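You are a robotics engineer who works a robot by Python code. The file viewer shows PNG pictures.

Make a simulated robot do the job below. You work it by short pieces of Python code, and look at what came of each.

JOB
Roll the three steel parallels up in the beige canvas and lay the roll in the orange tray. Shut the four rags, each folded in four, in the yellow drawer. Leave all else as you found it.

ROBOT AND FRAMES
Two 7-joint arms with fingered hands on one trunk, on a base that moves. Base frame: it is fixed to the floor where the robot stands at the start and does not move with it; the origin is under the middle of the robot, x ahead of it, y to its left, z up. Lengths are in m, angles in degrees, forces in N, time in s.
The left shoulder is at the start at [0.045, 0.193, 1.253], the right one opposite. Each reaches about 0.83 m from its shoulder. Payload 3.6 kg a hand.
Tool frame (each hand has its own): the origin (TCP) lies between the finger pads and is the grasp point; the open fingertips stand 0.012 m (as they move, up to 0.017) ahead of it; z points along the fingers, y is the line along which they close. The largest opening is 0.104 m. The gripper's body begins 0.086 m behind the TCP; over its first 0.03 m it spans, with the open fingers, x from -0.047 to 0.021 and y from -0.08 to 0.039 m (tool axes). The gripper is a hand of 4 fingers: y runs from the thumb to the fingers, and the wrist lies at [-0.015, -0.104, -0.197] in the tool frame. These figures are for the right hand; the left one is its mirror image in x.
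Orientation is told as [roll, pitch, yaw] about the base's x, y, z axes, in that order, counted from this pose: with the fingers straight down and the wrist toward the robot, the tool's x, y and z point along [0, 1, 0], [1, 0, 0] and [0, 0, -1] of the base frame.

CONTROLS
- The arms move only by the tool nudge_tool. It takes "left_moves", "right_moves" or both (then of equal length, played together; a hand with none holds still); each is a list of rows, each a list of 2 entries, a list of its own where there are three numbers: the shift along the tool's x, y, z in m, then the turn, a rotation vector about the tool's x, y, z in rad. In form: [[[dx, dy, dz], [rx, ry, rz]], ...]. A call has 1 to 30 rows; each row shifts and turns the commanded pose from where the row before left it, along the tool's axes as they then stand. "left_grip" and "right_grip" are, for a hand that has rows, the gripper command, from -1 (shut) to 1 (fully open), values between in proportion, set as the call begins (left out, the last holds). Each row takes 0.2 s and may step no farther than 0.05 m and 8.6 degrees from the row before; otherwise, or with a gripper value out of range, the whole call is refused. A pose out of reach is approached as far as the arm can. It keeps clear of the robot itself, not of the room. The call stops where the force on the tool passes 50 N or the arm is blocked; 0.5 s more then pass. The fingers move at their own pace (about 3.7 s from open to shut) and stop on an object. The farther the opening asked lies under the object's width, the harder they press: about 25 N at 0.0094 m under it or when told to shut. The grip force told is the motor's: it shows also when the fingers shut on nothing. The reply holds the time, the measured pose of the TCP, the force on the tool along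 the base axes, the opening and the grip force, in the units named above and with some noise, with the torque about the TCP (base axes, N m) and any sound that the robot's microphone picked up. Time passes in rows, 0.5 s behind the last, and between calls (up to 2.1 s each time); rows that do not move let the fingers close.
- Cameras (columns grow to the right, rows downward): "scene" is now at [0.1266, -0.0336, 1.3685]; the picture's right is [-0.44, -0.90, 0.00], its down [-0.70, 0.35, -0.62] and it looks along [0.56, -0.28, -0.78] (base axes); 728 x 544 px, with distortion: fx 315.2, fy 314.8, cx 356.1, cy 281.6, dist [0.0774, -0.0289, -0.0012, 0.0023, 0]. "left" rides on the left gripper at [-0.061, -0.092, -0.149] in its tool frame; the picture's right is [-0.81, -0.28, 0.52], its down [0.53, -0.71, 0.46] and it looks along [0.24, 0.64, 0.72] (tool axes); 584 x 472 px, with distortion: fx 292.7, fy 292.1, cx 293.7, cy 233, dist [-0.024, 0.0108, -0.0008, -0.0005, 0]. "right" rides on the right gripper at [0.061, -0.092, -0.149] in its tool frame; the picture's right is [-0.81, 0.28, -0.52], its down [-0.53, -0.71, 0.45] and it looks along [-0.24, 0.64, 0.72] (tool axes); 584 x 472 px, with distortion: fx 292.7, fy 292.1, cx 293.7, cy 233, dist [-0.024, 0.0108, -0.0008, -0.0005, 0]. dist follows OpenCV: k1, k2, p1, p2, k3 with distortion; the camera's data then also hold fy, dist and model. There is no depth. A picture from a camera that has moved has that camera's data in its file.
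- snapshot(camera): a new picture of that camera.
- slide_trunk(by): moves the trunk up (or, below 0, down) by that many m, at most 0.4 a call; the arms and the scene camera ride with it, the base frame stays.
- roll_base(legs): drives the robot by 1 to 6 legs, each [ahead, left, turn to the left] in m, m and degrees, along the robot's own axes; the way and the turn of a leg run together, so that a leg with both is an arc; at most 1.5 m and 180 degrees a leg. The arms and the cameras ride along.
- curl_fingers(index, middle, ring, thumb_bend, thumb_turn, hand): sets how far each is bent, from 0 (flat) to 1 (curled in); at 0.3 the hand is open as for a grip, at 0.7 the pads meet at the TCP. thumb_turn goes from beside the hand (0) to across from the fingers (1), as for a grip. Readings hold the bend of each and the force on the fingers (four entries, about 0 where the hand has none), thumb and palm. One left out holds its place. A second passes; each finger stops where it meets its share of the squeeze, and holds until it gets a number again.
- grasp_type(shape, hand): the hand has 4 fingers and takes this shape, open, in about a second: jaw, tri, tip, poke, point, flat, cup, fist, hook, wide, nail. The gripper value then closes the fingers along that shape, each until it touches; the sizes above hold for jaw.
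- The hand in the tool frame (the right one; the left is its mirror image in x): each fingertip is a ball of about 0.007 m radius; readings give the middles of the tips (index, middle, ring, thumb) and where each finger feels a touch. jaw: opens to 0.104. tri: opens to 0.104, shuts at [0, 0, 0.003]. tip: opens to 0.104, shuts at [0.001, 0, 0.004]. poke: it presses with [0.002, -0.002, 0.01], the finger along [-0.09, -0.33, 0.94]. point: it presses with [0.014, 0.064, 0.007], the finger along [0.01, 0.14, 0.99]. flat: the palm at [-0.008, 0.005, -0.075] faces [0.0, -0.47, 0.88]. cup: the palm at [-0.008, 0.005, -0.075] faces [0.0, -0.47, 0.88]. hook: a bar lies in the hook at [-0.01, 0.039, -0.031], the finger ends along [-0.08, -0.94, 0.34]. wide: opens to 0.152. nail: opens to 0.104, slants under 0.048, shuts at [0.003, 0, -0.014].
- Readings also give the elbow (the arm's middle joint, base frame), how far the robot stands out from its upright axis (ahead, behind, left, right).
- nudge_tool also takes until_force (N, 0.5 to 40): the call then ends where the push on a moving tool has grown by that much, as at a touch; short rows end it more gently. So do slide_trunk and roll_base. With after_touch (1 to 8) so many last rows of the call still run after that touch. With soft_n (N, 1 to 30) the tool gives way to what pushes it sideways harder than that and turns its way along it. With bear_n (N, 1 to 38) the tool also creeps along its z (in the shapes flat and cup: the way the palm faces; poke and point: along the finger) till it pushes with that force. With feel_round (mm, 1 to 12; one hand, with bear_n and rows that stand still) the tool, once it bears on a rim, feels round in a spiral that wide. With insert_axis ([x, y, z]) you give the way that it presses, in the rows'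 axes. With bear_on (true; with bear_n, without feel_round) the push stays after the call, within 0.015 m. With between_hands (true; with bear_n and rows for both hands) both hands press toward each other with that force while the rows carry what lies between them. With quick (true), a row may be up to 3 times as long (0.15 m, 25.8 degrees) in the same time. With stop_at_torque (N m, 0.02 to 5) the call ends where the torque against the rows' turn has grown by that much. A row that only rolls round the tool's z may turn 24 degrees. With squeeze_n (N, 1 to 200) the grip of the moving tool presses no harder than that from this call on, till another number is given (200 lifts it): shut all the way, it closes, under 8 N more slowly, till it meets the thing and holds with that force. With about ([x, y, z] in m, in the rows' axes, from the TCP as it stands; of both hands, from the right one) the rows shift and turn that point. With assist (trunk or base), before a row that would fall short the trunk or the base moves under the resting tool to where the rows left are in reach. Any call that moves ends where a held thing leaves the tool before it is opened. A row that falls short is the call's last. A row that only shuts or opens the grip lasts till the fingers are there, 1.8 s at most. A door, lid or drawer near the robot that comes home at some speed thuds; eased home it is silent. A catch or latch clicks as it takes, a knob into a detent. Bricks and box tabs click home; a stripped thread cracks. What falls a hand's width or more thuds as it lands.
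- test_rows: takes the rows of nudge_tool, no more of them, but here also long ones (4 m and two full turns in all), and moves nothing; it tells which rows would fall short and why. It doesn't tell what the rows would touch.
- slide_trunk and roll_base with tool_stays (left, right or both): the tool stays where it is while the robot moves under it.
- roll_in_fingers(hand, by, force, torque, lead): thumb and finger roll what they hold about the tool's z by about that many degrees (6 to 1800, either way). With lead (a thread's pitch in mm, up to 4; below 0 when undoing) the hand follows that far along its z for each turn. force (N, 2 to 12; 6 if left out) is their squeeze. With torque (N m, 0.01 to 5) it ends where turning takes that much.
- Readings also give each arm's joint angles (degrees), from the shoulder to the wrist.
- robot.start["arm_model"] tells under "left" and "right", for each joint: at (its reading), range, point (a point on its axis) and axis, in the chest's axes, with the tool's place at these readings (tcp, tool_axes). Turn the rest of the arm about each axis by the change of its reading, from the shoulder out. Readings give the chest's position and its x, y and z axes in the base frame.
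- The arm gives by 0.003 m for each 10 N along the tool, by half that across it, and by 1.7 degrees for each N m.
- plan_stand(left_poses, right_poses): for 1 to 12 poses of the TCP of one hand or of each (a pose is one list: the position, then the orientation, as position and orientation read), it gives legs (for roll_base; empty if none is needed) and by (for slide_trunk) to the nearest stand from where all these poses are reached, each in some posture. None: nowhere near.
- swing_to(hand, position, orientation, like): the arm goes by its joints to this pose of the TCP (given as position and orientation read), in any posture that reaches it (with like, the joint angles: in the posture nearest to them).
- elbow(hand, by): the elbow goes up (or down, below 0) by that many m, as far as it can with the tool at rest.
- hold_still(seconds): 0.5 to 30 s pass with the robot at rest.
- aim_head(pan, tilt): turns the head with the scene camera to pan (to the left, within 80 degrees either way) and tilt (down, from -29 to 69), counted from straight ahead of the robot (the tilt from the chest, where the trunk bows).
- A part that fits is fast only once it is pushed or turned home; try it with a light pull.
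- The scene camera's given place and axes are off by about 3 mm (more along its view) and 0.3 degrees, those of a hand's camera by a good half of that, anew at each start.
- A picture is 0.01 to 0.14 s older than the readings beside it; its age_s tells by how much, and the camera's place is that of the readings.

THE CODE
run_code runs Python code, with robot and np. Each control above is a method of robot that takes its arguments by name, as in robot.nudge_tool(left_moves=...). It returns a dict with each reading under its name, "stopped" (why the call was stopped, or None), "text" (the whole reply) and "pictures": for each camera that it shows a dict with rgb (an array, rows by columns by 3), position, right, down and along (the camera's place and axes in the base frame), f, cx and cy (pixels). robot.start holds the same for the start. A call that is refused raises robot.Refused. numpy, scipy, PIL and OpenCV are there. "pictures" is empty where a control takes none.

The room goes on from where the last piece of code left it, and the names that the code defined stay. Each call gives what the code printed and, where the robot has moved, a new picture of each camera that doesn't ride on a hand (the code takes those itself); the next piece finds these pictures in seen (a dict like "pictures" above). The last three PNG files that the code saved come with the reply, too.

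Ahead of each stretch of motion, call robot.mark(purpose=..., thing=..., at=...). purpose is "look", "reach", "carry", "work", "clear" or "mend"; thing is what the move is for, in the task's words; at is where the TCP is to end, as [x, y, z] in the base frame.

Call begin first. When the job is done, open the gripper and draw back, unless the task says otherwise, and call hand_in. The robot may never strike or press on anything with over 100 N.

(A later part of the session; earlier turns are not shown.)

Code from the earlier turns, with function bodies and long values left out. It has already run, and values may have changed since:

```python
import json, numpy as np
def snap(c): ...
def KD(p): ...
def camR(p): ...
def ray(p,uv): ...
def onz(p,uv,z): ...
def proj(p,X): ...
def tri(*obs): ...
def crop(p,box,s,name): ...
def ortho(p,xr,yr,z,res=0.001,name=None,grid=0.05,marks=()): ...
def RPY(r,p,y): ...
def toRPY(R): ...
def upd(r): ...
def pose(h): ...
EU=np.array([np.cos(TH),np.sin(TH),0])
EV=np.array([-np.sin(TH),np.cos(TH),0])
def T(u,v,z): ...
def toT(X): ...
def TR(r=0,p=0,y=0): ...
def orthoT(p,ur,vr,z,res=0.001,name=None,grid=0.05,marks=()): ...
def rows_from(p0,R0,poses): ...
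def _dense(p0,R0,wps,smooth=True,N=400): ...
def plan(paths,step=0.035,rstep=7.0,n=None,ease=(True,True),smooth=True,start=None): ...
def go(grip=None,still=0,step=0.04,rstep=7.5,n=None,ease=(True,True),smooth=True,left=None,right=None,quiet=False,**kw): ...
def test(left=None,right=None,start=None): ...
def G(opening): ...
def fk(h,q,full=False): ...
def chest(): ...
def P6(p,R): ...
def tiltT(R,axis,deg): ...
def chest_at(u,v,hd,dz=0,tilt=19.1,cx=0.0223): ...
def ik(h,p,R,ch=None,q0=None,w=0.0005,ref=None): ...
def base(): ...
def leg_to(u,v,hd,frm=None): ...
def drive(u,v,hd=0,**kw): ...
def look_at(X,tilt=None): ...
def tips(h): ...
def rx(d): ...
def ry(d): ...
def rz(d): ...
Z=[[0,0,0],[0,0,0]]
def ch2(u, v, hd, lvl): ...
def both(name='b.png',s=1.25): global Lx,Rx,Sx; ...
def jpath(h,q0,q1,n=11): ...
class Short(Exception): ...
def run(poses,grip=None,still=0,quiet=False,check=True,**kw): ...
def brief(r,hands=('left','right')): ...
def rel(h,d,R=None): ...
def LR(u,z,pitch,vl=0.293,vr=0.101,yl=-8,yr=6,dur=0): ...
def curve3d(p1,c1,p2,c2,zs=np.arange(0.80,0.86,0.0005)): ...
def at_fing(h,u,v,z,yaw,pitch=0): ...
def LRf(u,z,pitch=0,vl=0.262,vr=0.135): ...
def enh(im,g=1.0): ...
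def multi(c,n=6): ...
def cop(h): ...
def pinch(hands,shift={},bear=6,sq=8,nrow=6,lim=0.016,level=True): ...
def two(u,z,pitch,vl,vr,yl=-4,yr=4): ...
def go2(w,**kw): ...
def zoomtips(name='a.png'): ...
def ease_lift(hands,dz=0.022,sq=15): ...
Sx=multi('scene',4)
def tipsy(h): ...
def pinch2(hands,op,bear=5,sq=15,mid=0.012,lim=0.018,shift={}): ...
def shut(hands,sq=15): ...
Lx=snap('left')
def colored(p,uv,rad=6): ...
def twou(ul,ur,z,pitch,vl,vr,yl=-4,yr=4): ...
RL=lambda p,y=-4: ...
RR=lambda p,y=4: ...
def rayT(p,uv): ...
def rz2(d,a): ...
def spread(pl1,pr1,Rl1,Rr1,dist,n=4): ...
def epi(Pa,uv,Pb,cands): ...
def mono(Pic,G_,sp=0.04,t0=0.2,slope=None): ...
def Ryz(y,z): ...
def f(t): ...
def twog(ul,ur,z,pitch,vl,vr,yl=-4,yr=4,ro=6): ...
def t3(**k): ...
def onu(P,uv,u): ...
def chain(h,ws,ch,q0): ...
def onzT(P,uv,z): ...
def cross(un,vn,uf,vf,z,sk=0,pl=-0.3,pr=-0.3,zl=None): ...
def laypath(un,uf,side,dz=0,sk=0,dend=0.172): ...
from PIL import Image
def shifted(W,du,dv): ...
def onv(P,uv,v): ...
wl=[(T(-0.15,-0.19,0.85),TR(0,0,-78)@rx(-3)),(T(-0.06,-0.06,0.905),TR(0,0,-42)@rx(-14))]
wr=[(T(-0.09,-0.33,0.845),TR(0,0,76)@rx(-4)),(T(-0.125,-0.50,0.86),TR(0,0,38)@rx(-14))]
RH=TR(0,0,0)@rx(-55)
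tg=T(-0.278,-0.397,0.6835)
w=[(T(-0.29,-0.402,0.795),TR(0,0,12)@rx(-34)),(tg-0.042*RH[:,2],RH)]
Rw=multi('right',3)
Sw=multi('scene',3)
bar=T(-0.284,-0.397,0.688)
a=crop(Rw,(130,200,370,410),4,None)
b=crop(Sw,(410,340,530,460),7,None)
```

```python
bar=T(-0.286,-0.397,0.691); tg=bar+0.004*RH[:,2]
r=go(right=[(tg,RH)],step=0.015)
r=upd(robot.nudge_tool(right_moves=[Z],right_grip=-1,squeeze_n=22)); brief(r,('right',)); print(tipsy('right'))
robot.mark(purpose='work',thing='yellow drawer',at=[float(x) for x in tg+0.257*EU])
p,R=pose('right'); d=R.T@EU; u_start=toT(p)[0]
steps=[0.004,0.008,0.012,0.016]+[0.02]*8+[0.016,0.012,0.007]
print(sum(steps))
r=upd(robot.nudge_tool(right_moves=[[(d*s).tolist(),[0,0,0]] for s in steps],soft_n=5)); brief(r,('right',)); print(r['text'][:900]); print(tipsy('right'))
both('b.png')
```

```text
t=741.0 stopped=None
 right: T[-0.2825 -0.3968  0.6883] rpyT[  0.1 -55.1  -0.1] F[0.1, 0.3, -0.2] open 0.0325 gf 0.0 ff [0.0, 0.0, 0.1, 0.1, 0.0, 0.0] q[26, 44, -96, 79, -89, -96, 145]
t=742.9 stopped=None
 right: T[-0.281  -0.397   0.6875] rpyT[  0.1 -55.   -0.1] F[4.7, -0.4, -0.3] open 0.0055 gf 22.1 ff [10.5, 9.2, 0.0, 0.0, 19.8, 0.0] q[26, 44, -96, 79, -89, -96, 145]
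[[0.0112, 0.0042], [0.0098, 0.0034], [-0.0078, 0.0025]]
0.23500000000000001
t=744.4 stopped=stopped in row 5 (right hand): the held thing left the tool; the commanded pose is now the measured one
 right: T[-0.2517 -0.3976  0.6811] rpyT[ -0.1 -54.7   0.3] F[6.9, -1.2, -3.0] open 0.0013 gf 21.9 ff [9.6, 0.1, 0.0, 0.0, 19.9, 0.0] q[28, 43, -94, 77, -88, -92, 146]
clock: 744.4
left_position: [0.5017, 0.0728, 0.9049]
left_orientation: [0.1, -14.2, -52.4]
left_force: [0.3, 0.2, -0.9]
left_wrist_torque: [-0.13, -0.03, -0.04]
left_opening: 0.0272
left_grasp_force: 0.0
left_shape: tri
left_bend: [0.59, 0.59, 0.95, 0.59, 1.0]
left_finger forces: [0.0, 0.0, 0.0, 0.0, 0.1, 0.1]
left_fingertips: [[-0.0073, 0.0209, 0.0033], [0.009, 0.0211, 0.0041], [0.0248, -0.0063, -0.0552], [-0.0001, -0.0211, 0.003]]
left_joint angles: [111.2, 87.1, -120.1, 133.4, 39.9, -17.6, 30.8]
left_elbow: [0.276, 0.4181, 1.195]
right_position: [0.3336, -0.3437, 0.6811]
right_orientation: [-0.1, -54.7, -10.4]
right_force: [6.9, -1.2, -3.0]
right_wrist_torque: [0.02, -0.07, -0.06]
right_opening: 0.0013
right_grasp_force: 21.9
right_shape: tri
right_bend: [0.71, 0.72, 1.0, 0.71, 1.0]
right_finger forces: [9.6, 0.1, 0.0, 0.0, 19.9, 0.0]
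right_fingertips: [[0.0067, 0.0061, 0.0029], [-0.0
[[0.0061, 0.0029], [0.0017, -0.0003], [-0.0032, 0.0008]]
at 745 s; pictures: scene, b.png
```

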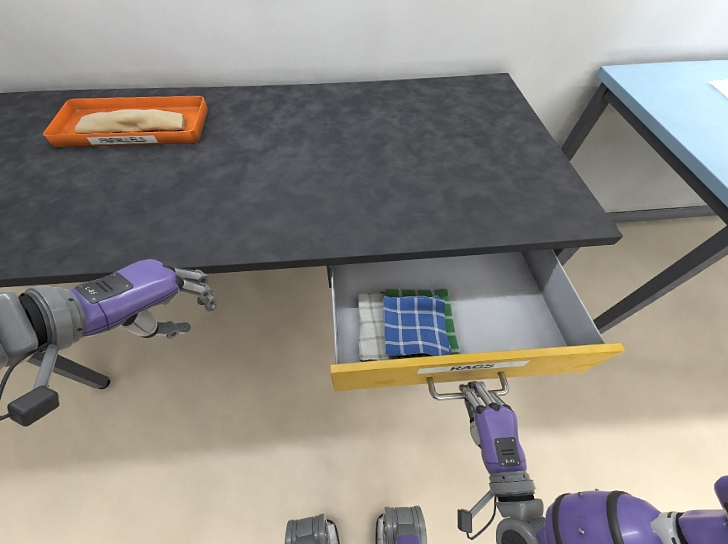

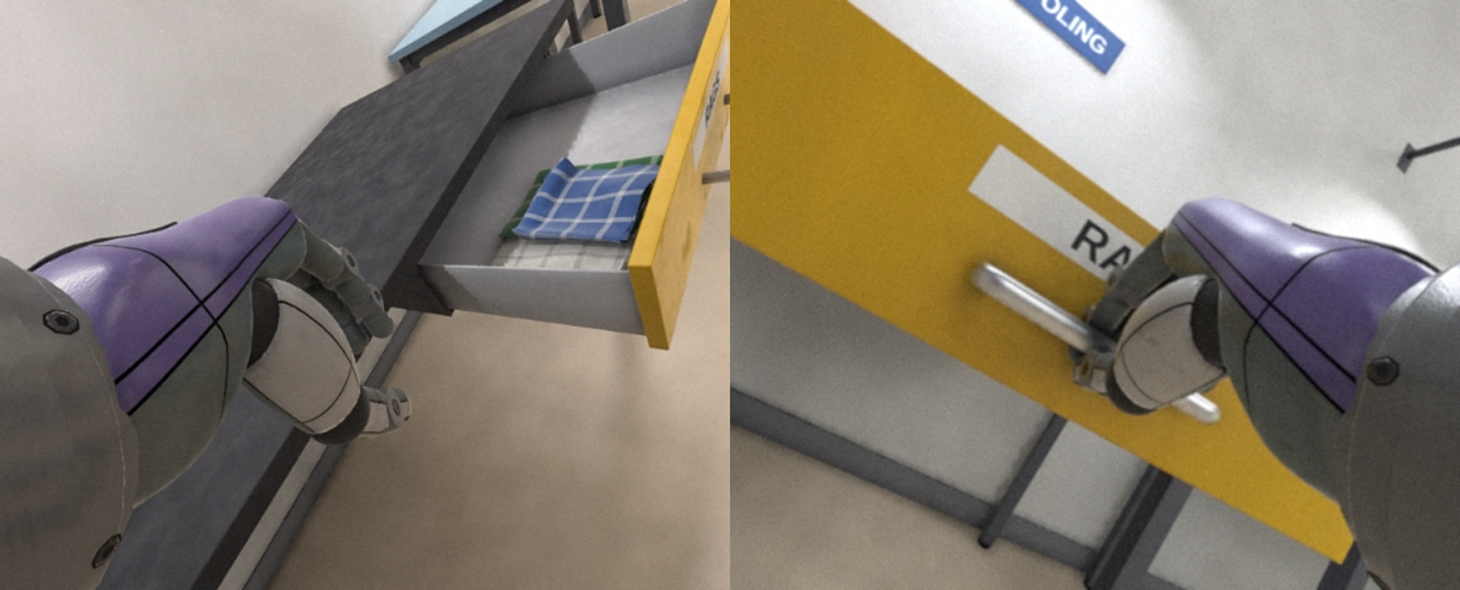

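```python
print(onzT(Sx,(447,397),0.691),onzT(Sw,(447,408.5),0.691))
p,R=pose('right'); d=R.T@EU
steps=[0.004,0.008,0.012,0.016]+[0.02]*7+[0.016,0.012,0.007]
print(sum(steps))
r=upd(robot.nudge_tool(right_moves=[[(d*s).tolist(),[0,0,0]] for s in steps],soft_n=5)); brief(r,('right',)); print([l for l in r['text'].split('\n') if 'sound' in l or 'heard' in l or 'microphone' in l]); print(tipsy('right'))
both('b.png')
```

```text
[-0.2681 -0.3531  0.691 ] [-0.2885 -0.3479  0.691 ]
0.215
t=747.8 stopped=None
 right: T[-0.0448 -0.3964  0.6734] rpyT[ -0.6 -55.4   0.8] F[-9.0, 2.4, 9.1] open 0.0 gf 22.1 ff [0.1, 2.6, 10.9, 0.0, 0.3, 0.1] q[46, 31, -86, 53, -85, -69, 156]
[]
[[0.0019, 0.002], [-0.0002, -0.0005], [-0.0025, 0.0008]]
at 748 s; pictures: scene, b.png
```

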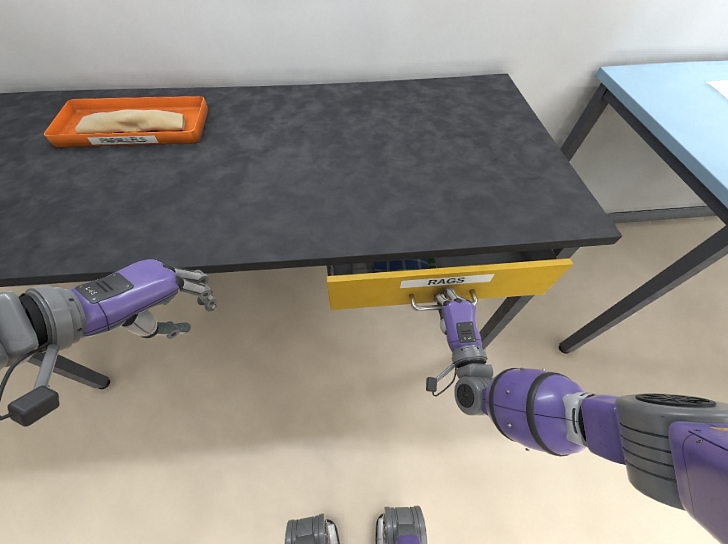

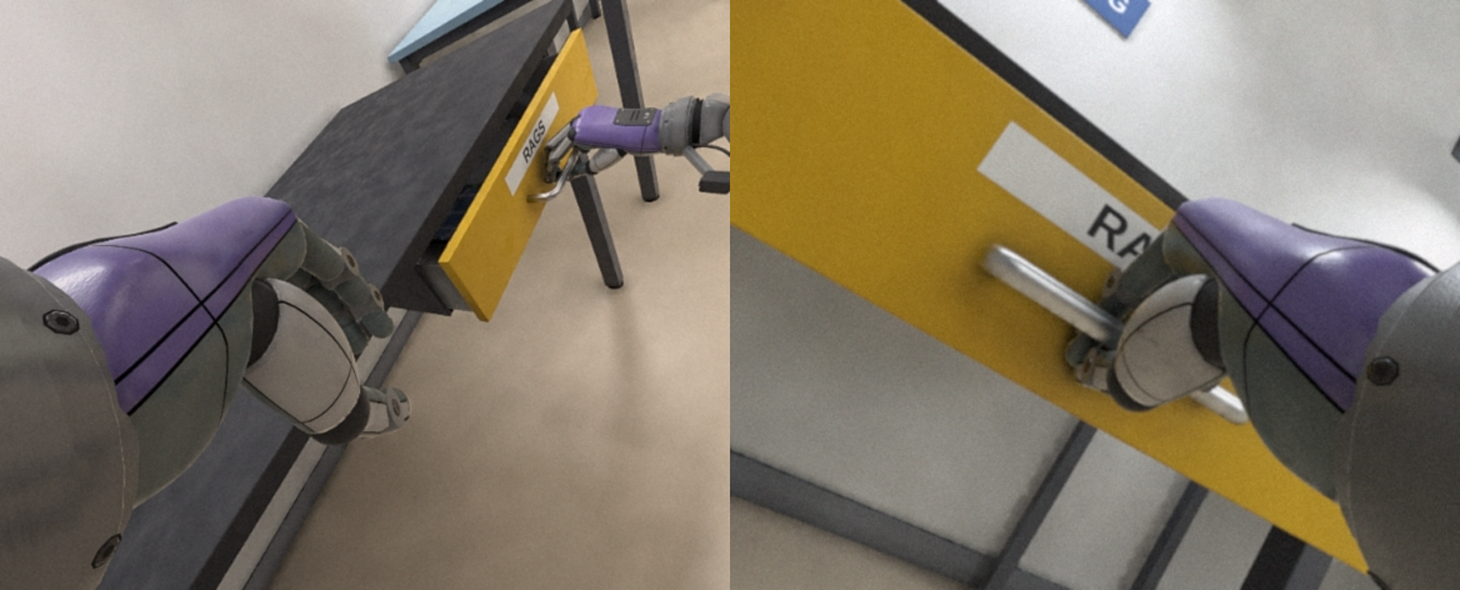

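```python
print(onzT(Sx,(427,308),0.691))
p,R=pose('right'); d=R.T@EU
r=upd(robot.nudge_tool(right_moves=[[(d*s).tolist(),[0,0,0]] for s in [0.005]*7+[0.003]*8],until_force=9)); brief(r,('right',)); print([l for l in r['text'].split('\n') if 'sound' in l or 'heard' in l or 'microphone' in l]); print(tipsy('right'))
both('b.png')
```

```text
[-0.0785 -0.3561  0.691 ]
t=750.6 stopped=stopped in row 12 (right hand): the force on the tool changed by as much as was asked; the commanded pose now lies on the row's line, as far along as the tool got
 right: T[ 0.0004 -0.3973  0.6731] rpyT[ -0.6 -55.8   0.5] F[-4.3, 1.2, 3.4] open 0.0 gf 21.6 ff [0.1, 0.0, 5.3, 0.0, 0.3, 0.0] q[50, 25, -86, 41, -86, -65, 162]
  heard: click
['heard: click']
[[0.0039, 0.0034], [0.0014, -0.0002], [-0.0012, 0.0006]]
at 751 s; pictures: scene, b.png
```

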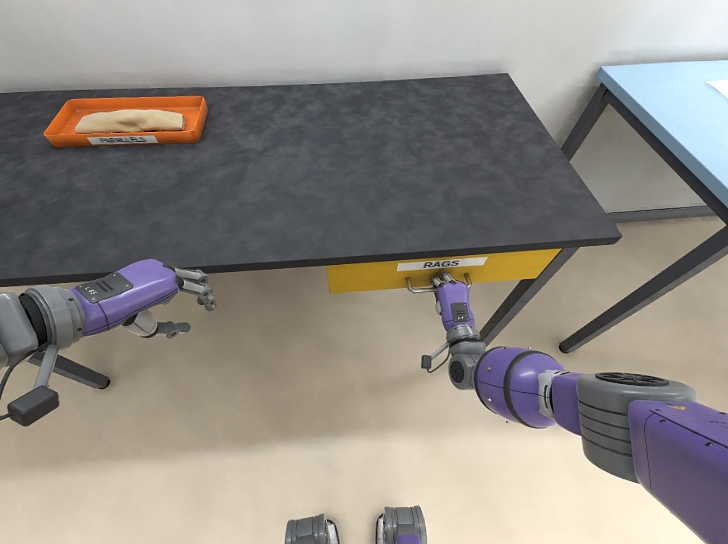

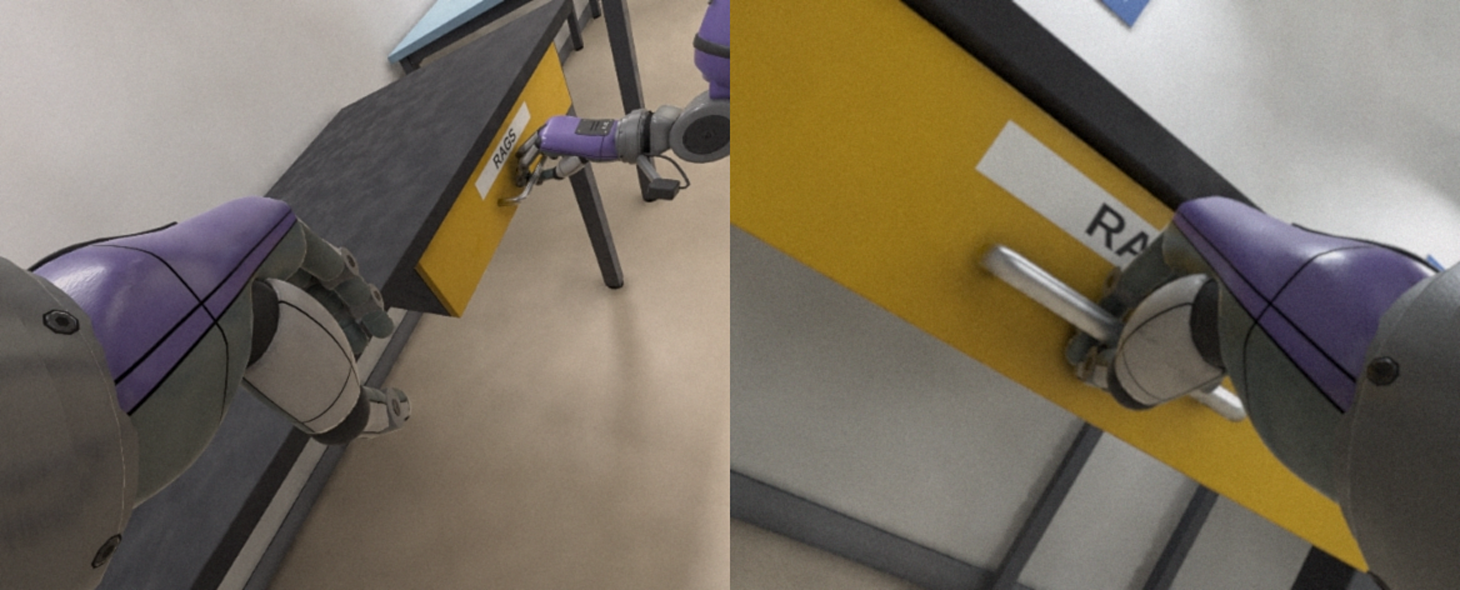

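```python
print(onzT(Sx,(420,290.5),0.691))
robot.mark(purpose='clear',thing='yellow drawer',at=[float(x) for x in T(-0.17,-0.38,0.86)])
r=upd(robot.nudge_tool(right_moves=[[[0,0,-0.0025],[0,0,0]]]*5+[Z],right_grip=G(0.032))); brief(r,('right',)); print(tipsy('right'))
Rw=snap('right'); Image.fromarray(crop(Rw,(150,170,430,400),3,None)).save('a.png')
```

```text
[-0.0314 -0.3496  0.691 ]
t=752.3 stopped=None
 right: T[-0.0124 -0.3967  0.6769] rpyT[ -0.5 -55.5   0.9] F[-7.8, 1.5, -1.3] open 0.0351 gf 0.0 ff [2.6, 5.7, 0.1, 0.0, 0.0, 0.0] q[49, 28, -86, 47, -86, -66, 159]
[[0.0251, 0.0042], [0.0261, 0.0034], [-0.0235, 0.0034]]
at 752 s; pictures: scene, a.png
```

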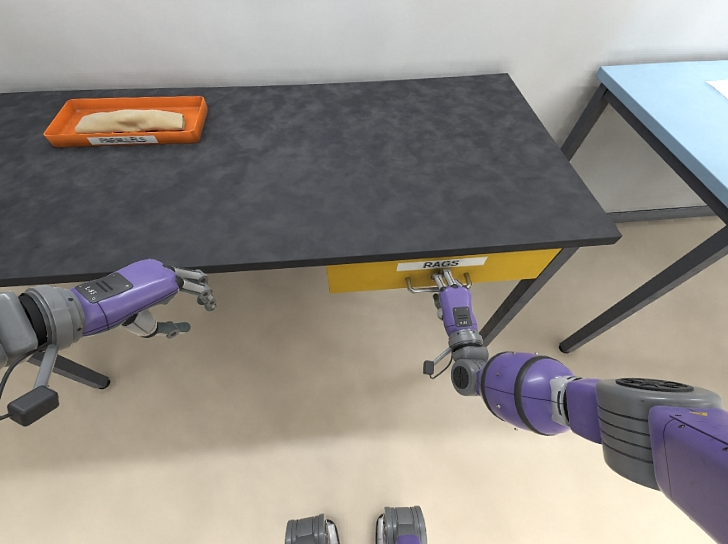

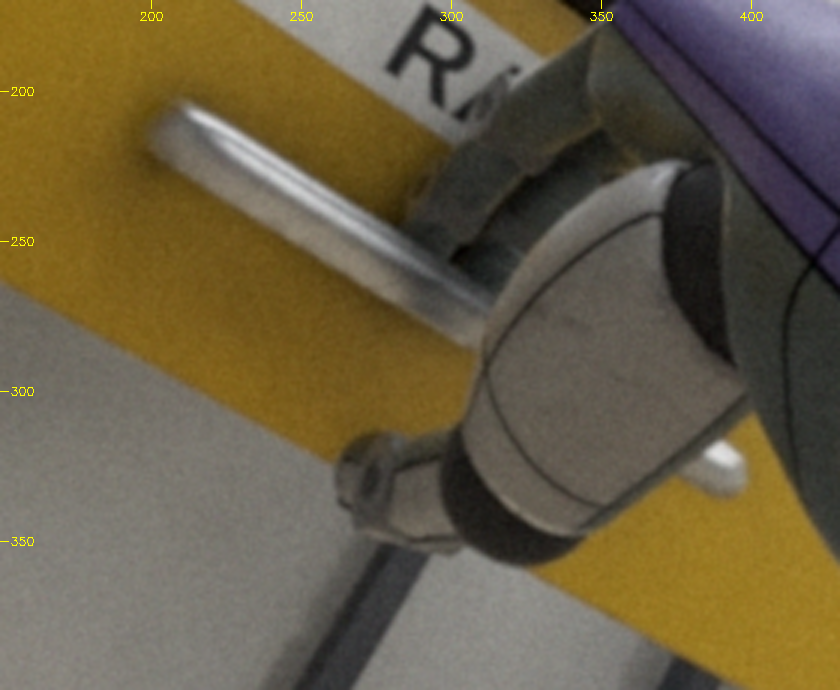

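```python
p,R=pose('right')
w=[(p-0.03*R[:,2]+0.002*R[:,1],R),(p-0.065*R[:,2]+0.003*R[:,1],R),(T(-0.12,-0.395,0.78),TR(0,0,8)@rx(-42)),(T(-0.16,-0.385,0.88),TR(0,0,28)@rx(-22))]
r=go(right=w,step=0.025,rstep=6)
print([l for l in r['text'].split('\n') if 'heard' in l])
Sw=multi('scene',8); both('b.png')
crop(Sw,(310,230,590,320),5,'c1.png'); crop(Sw,(30,85,220,160),7,'c2.png')
print(onzT(Sw,(420,290.5),0.691))
```

```text
t=755.2 stopped=None
 right: T[-0.1561 -0.3858  0.8805] rpyT[  0.2 -21.8  27.7] F[0.2, 0.4, -0.5] open 0.0332 gf 0.2 ff [0.0, 0.0, 0.1, 0.0, 0.0, 0.0] q[61, 87, -82, 133, -23, -24, 92]
[]
[-0.0311 -0.3497  0.691 ]
at 755 s; pictures: scene, b.png, c1.png, c2.png
```

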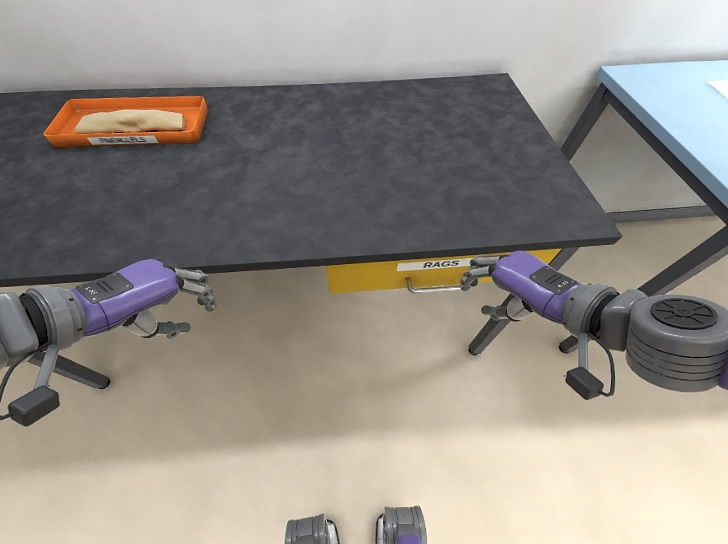

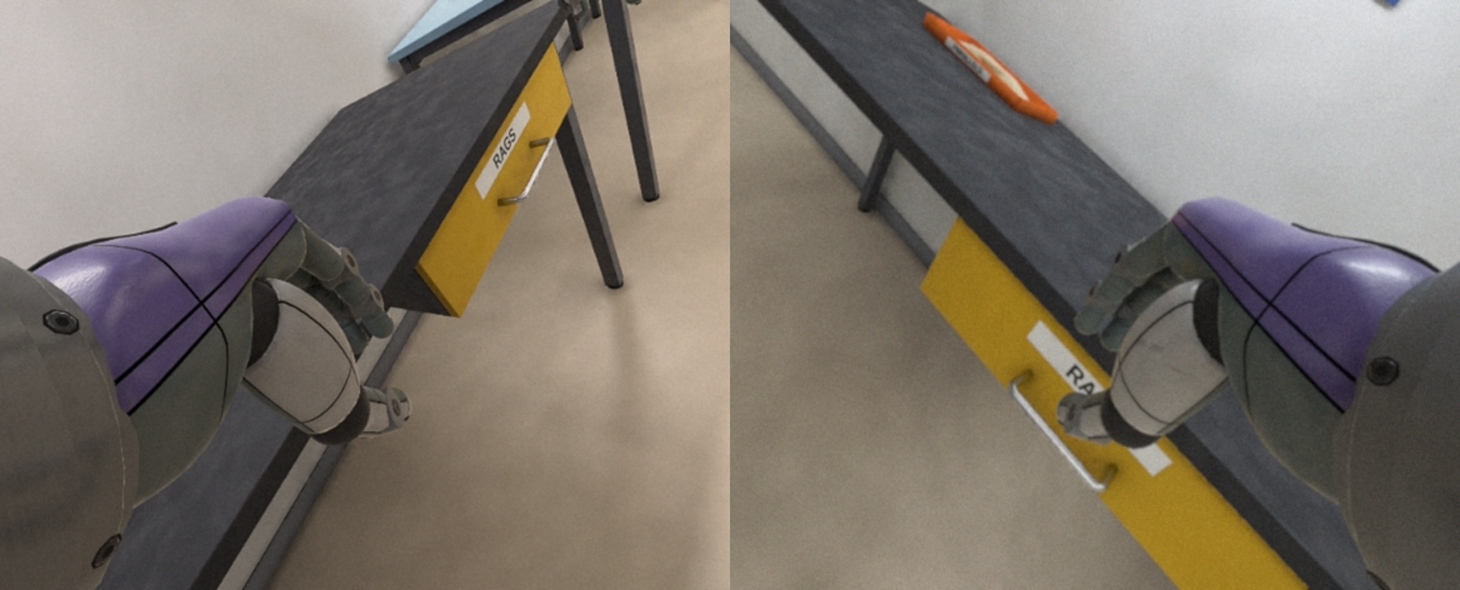

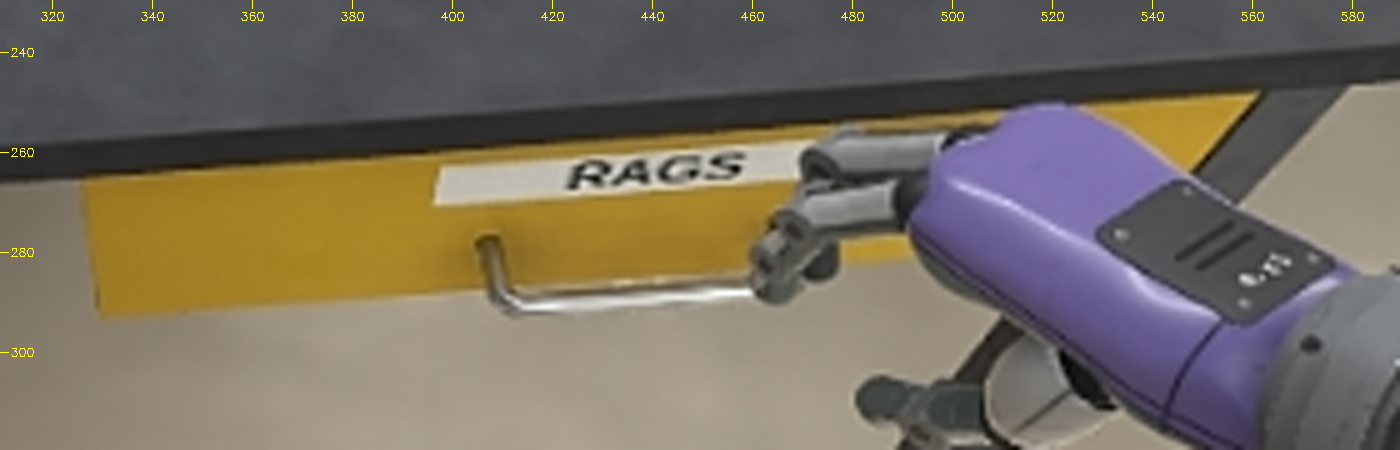

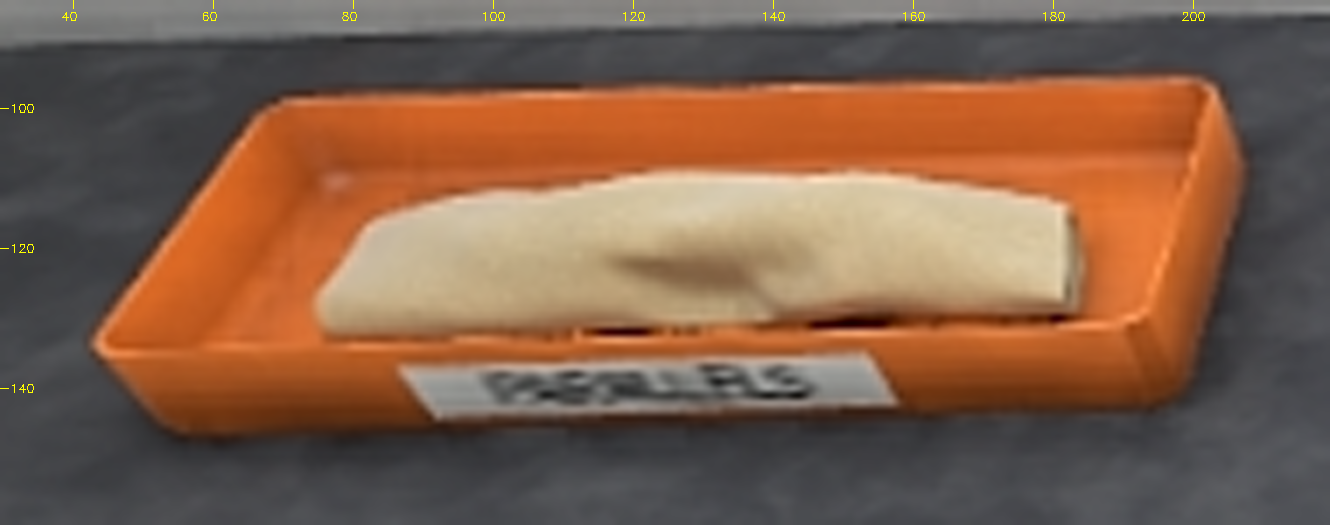

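```python
from PIL import Image
r = robot.snapshot(camera="scene")
im = Image.fromarray(r["pictures"]["scene"]["rgb"])
im = im.resize((im.width*2, im.height*2), Image.LANCZOS)
im.save("final_scene.png")
print(r["text"][:1500])
```

```text
taken
at 755 s; pictures: final_scene.png
```

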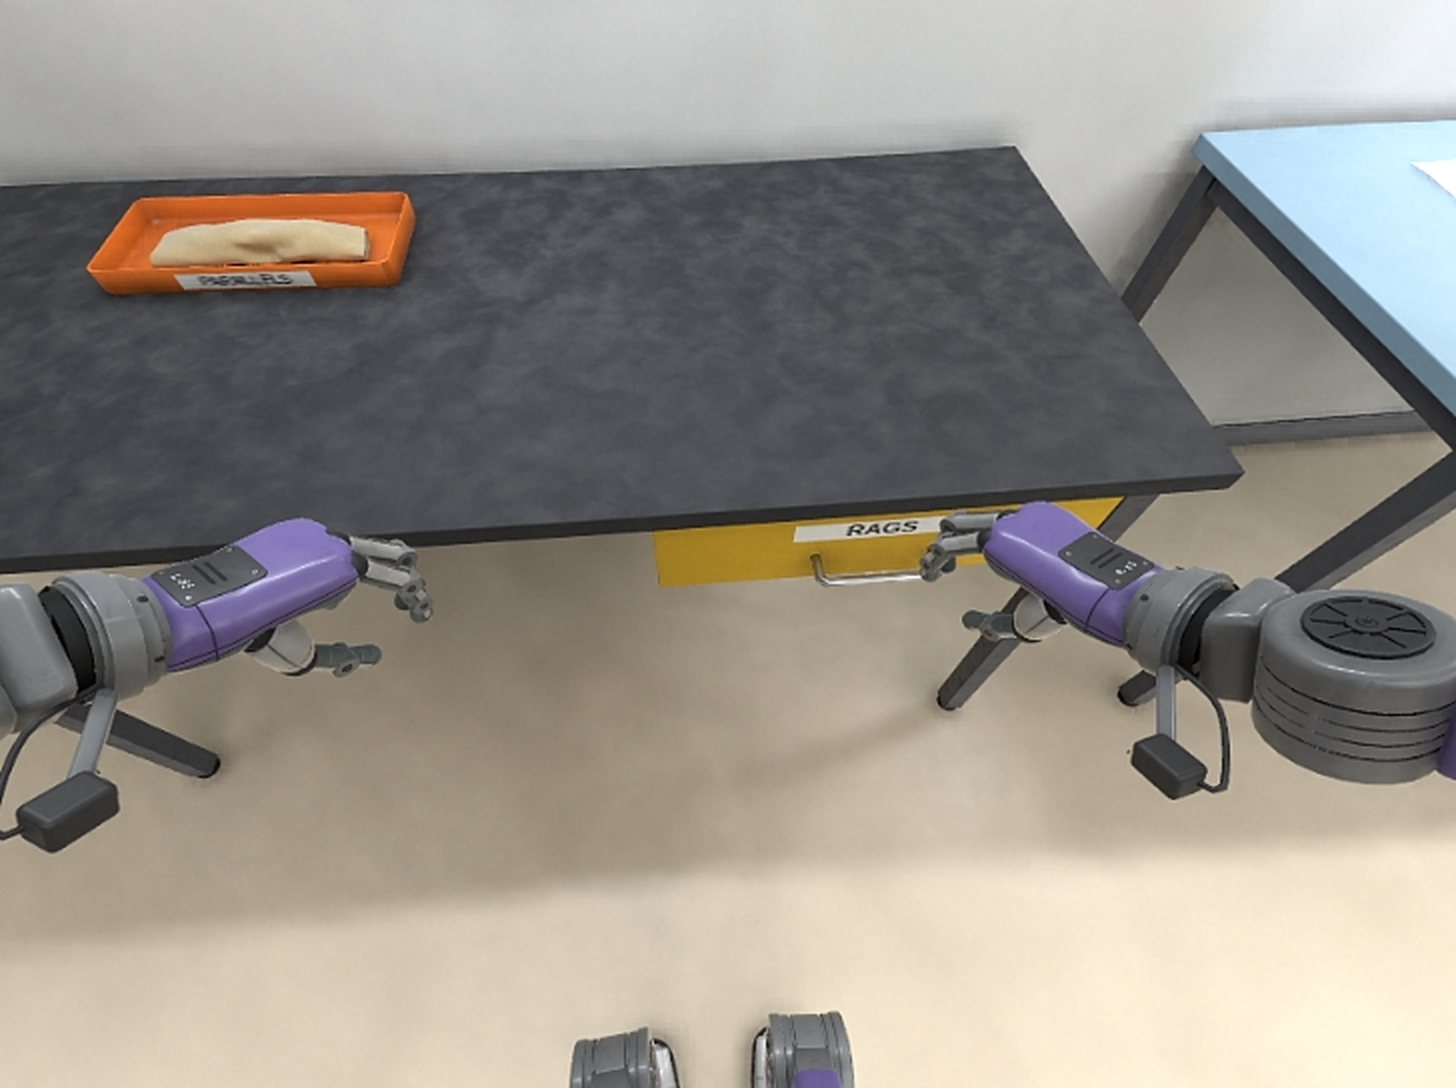

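Request:
hand_in()

```text
Handed in.
```

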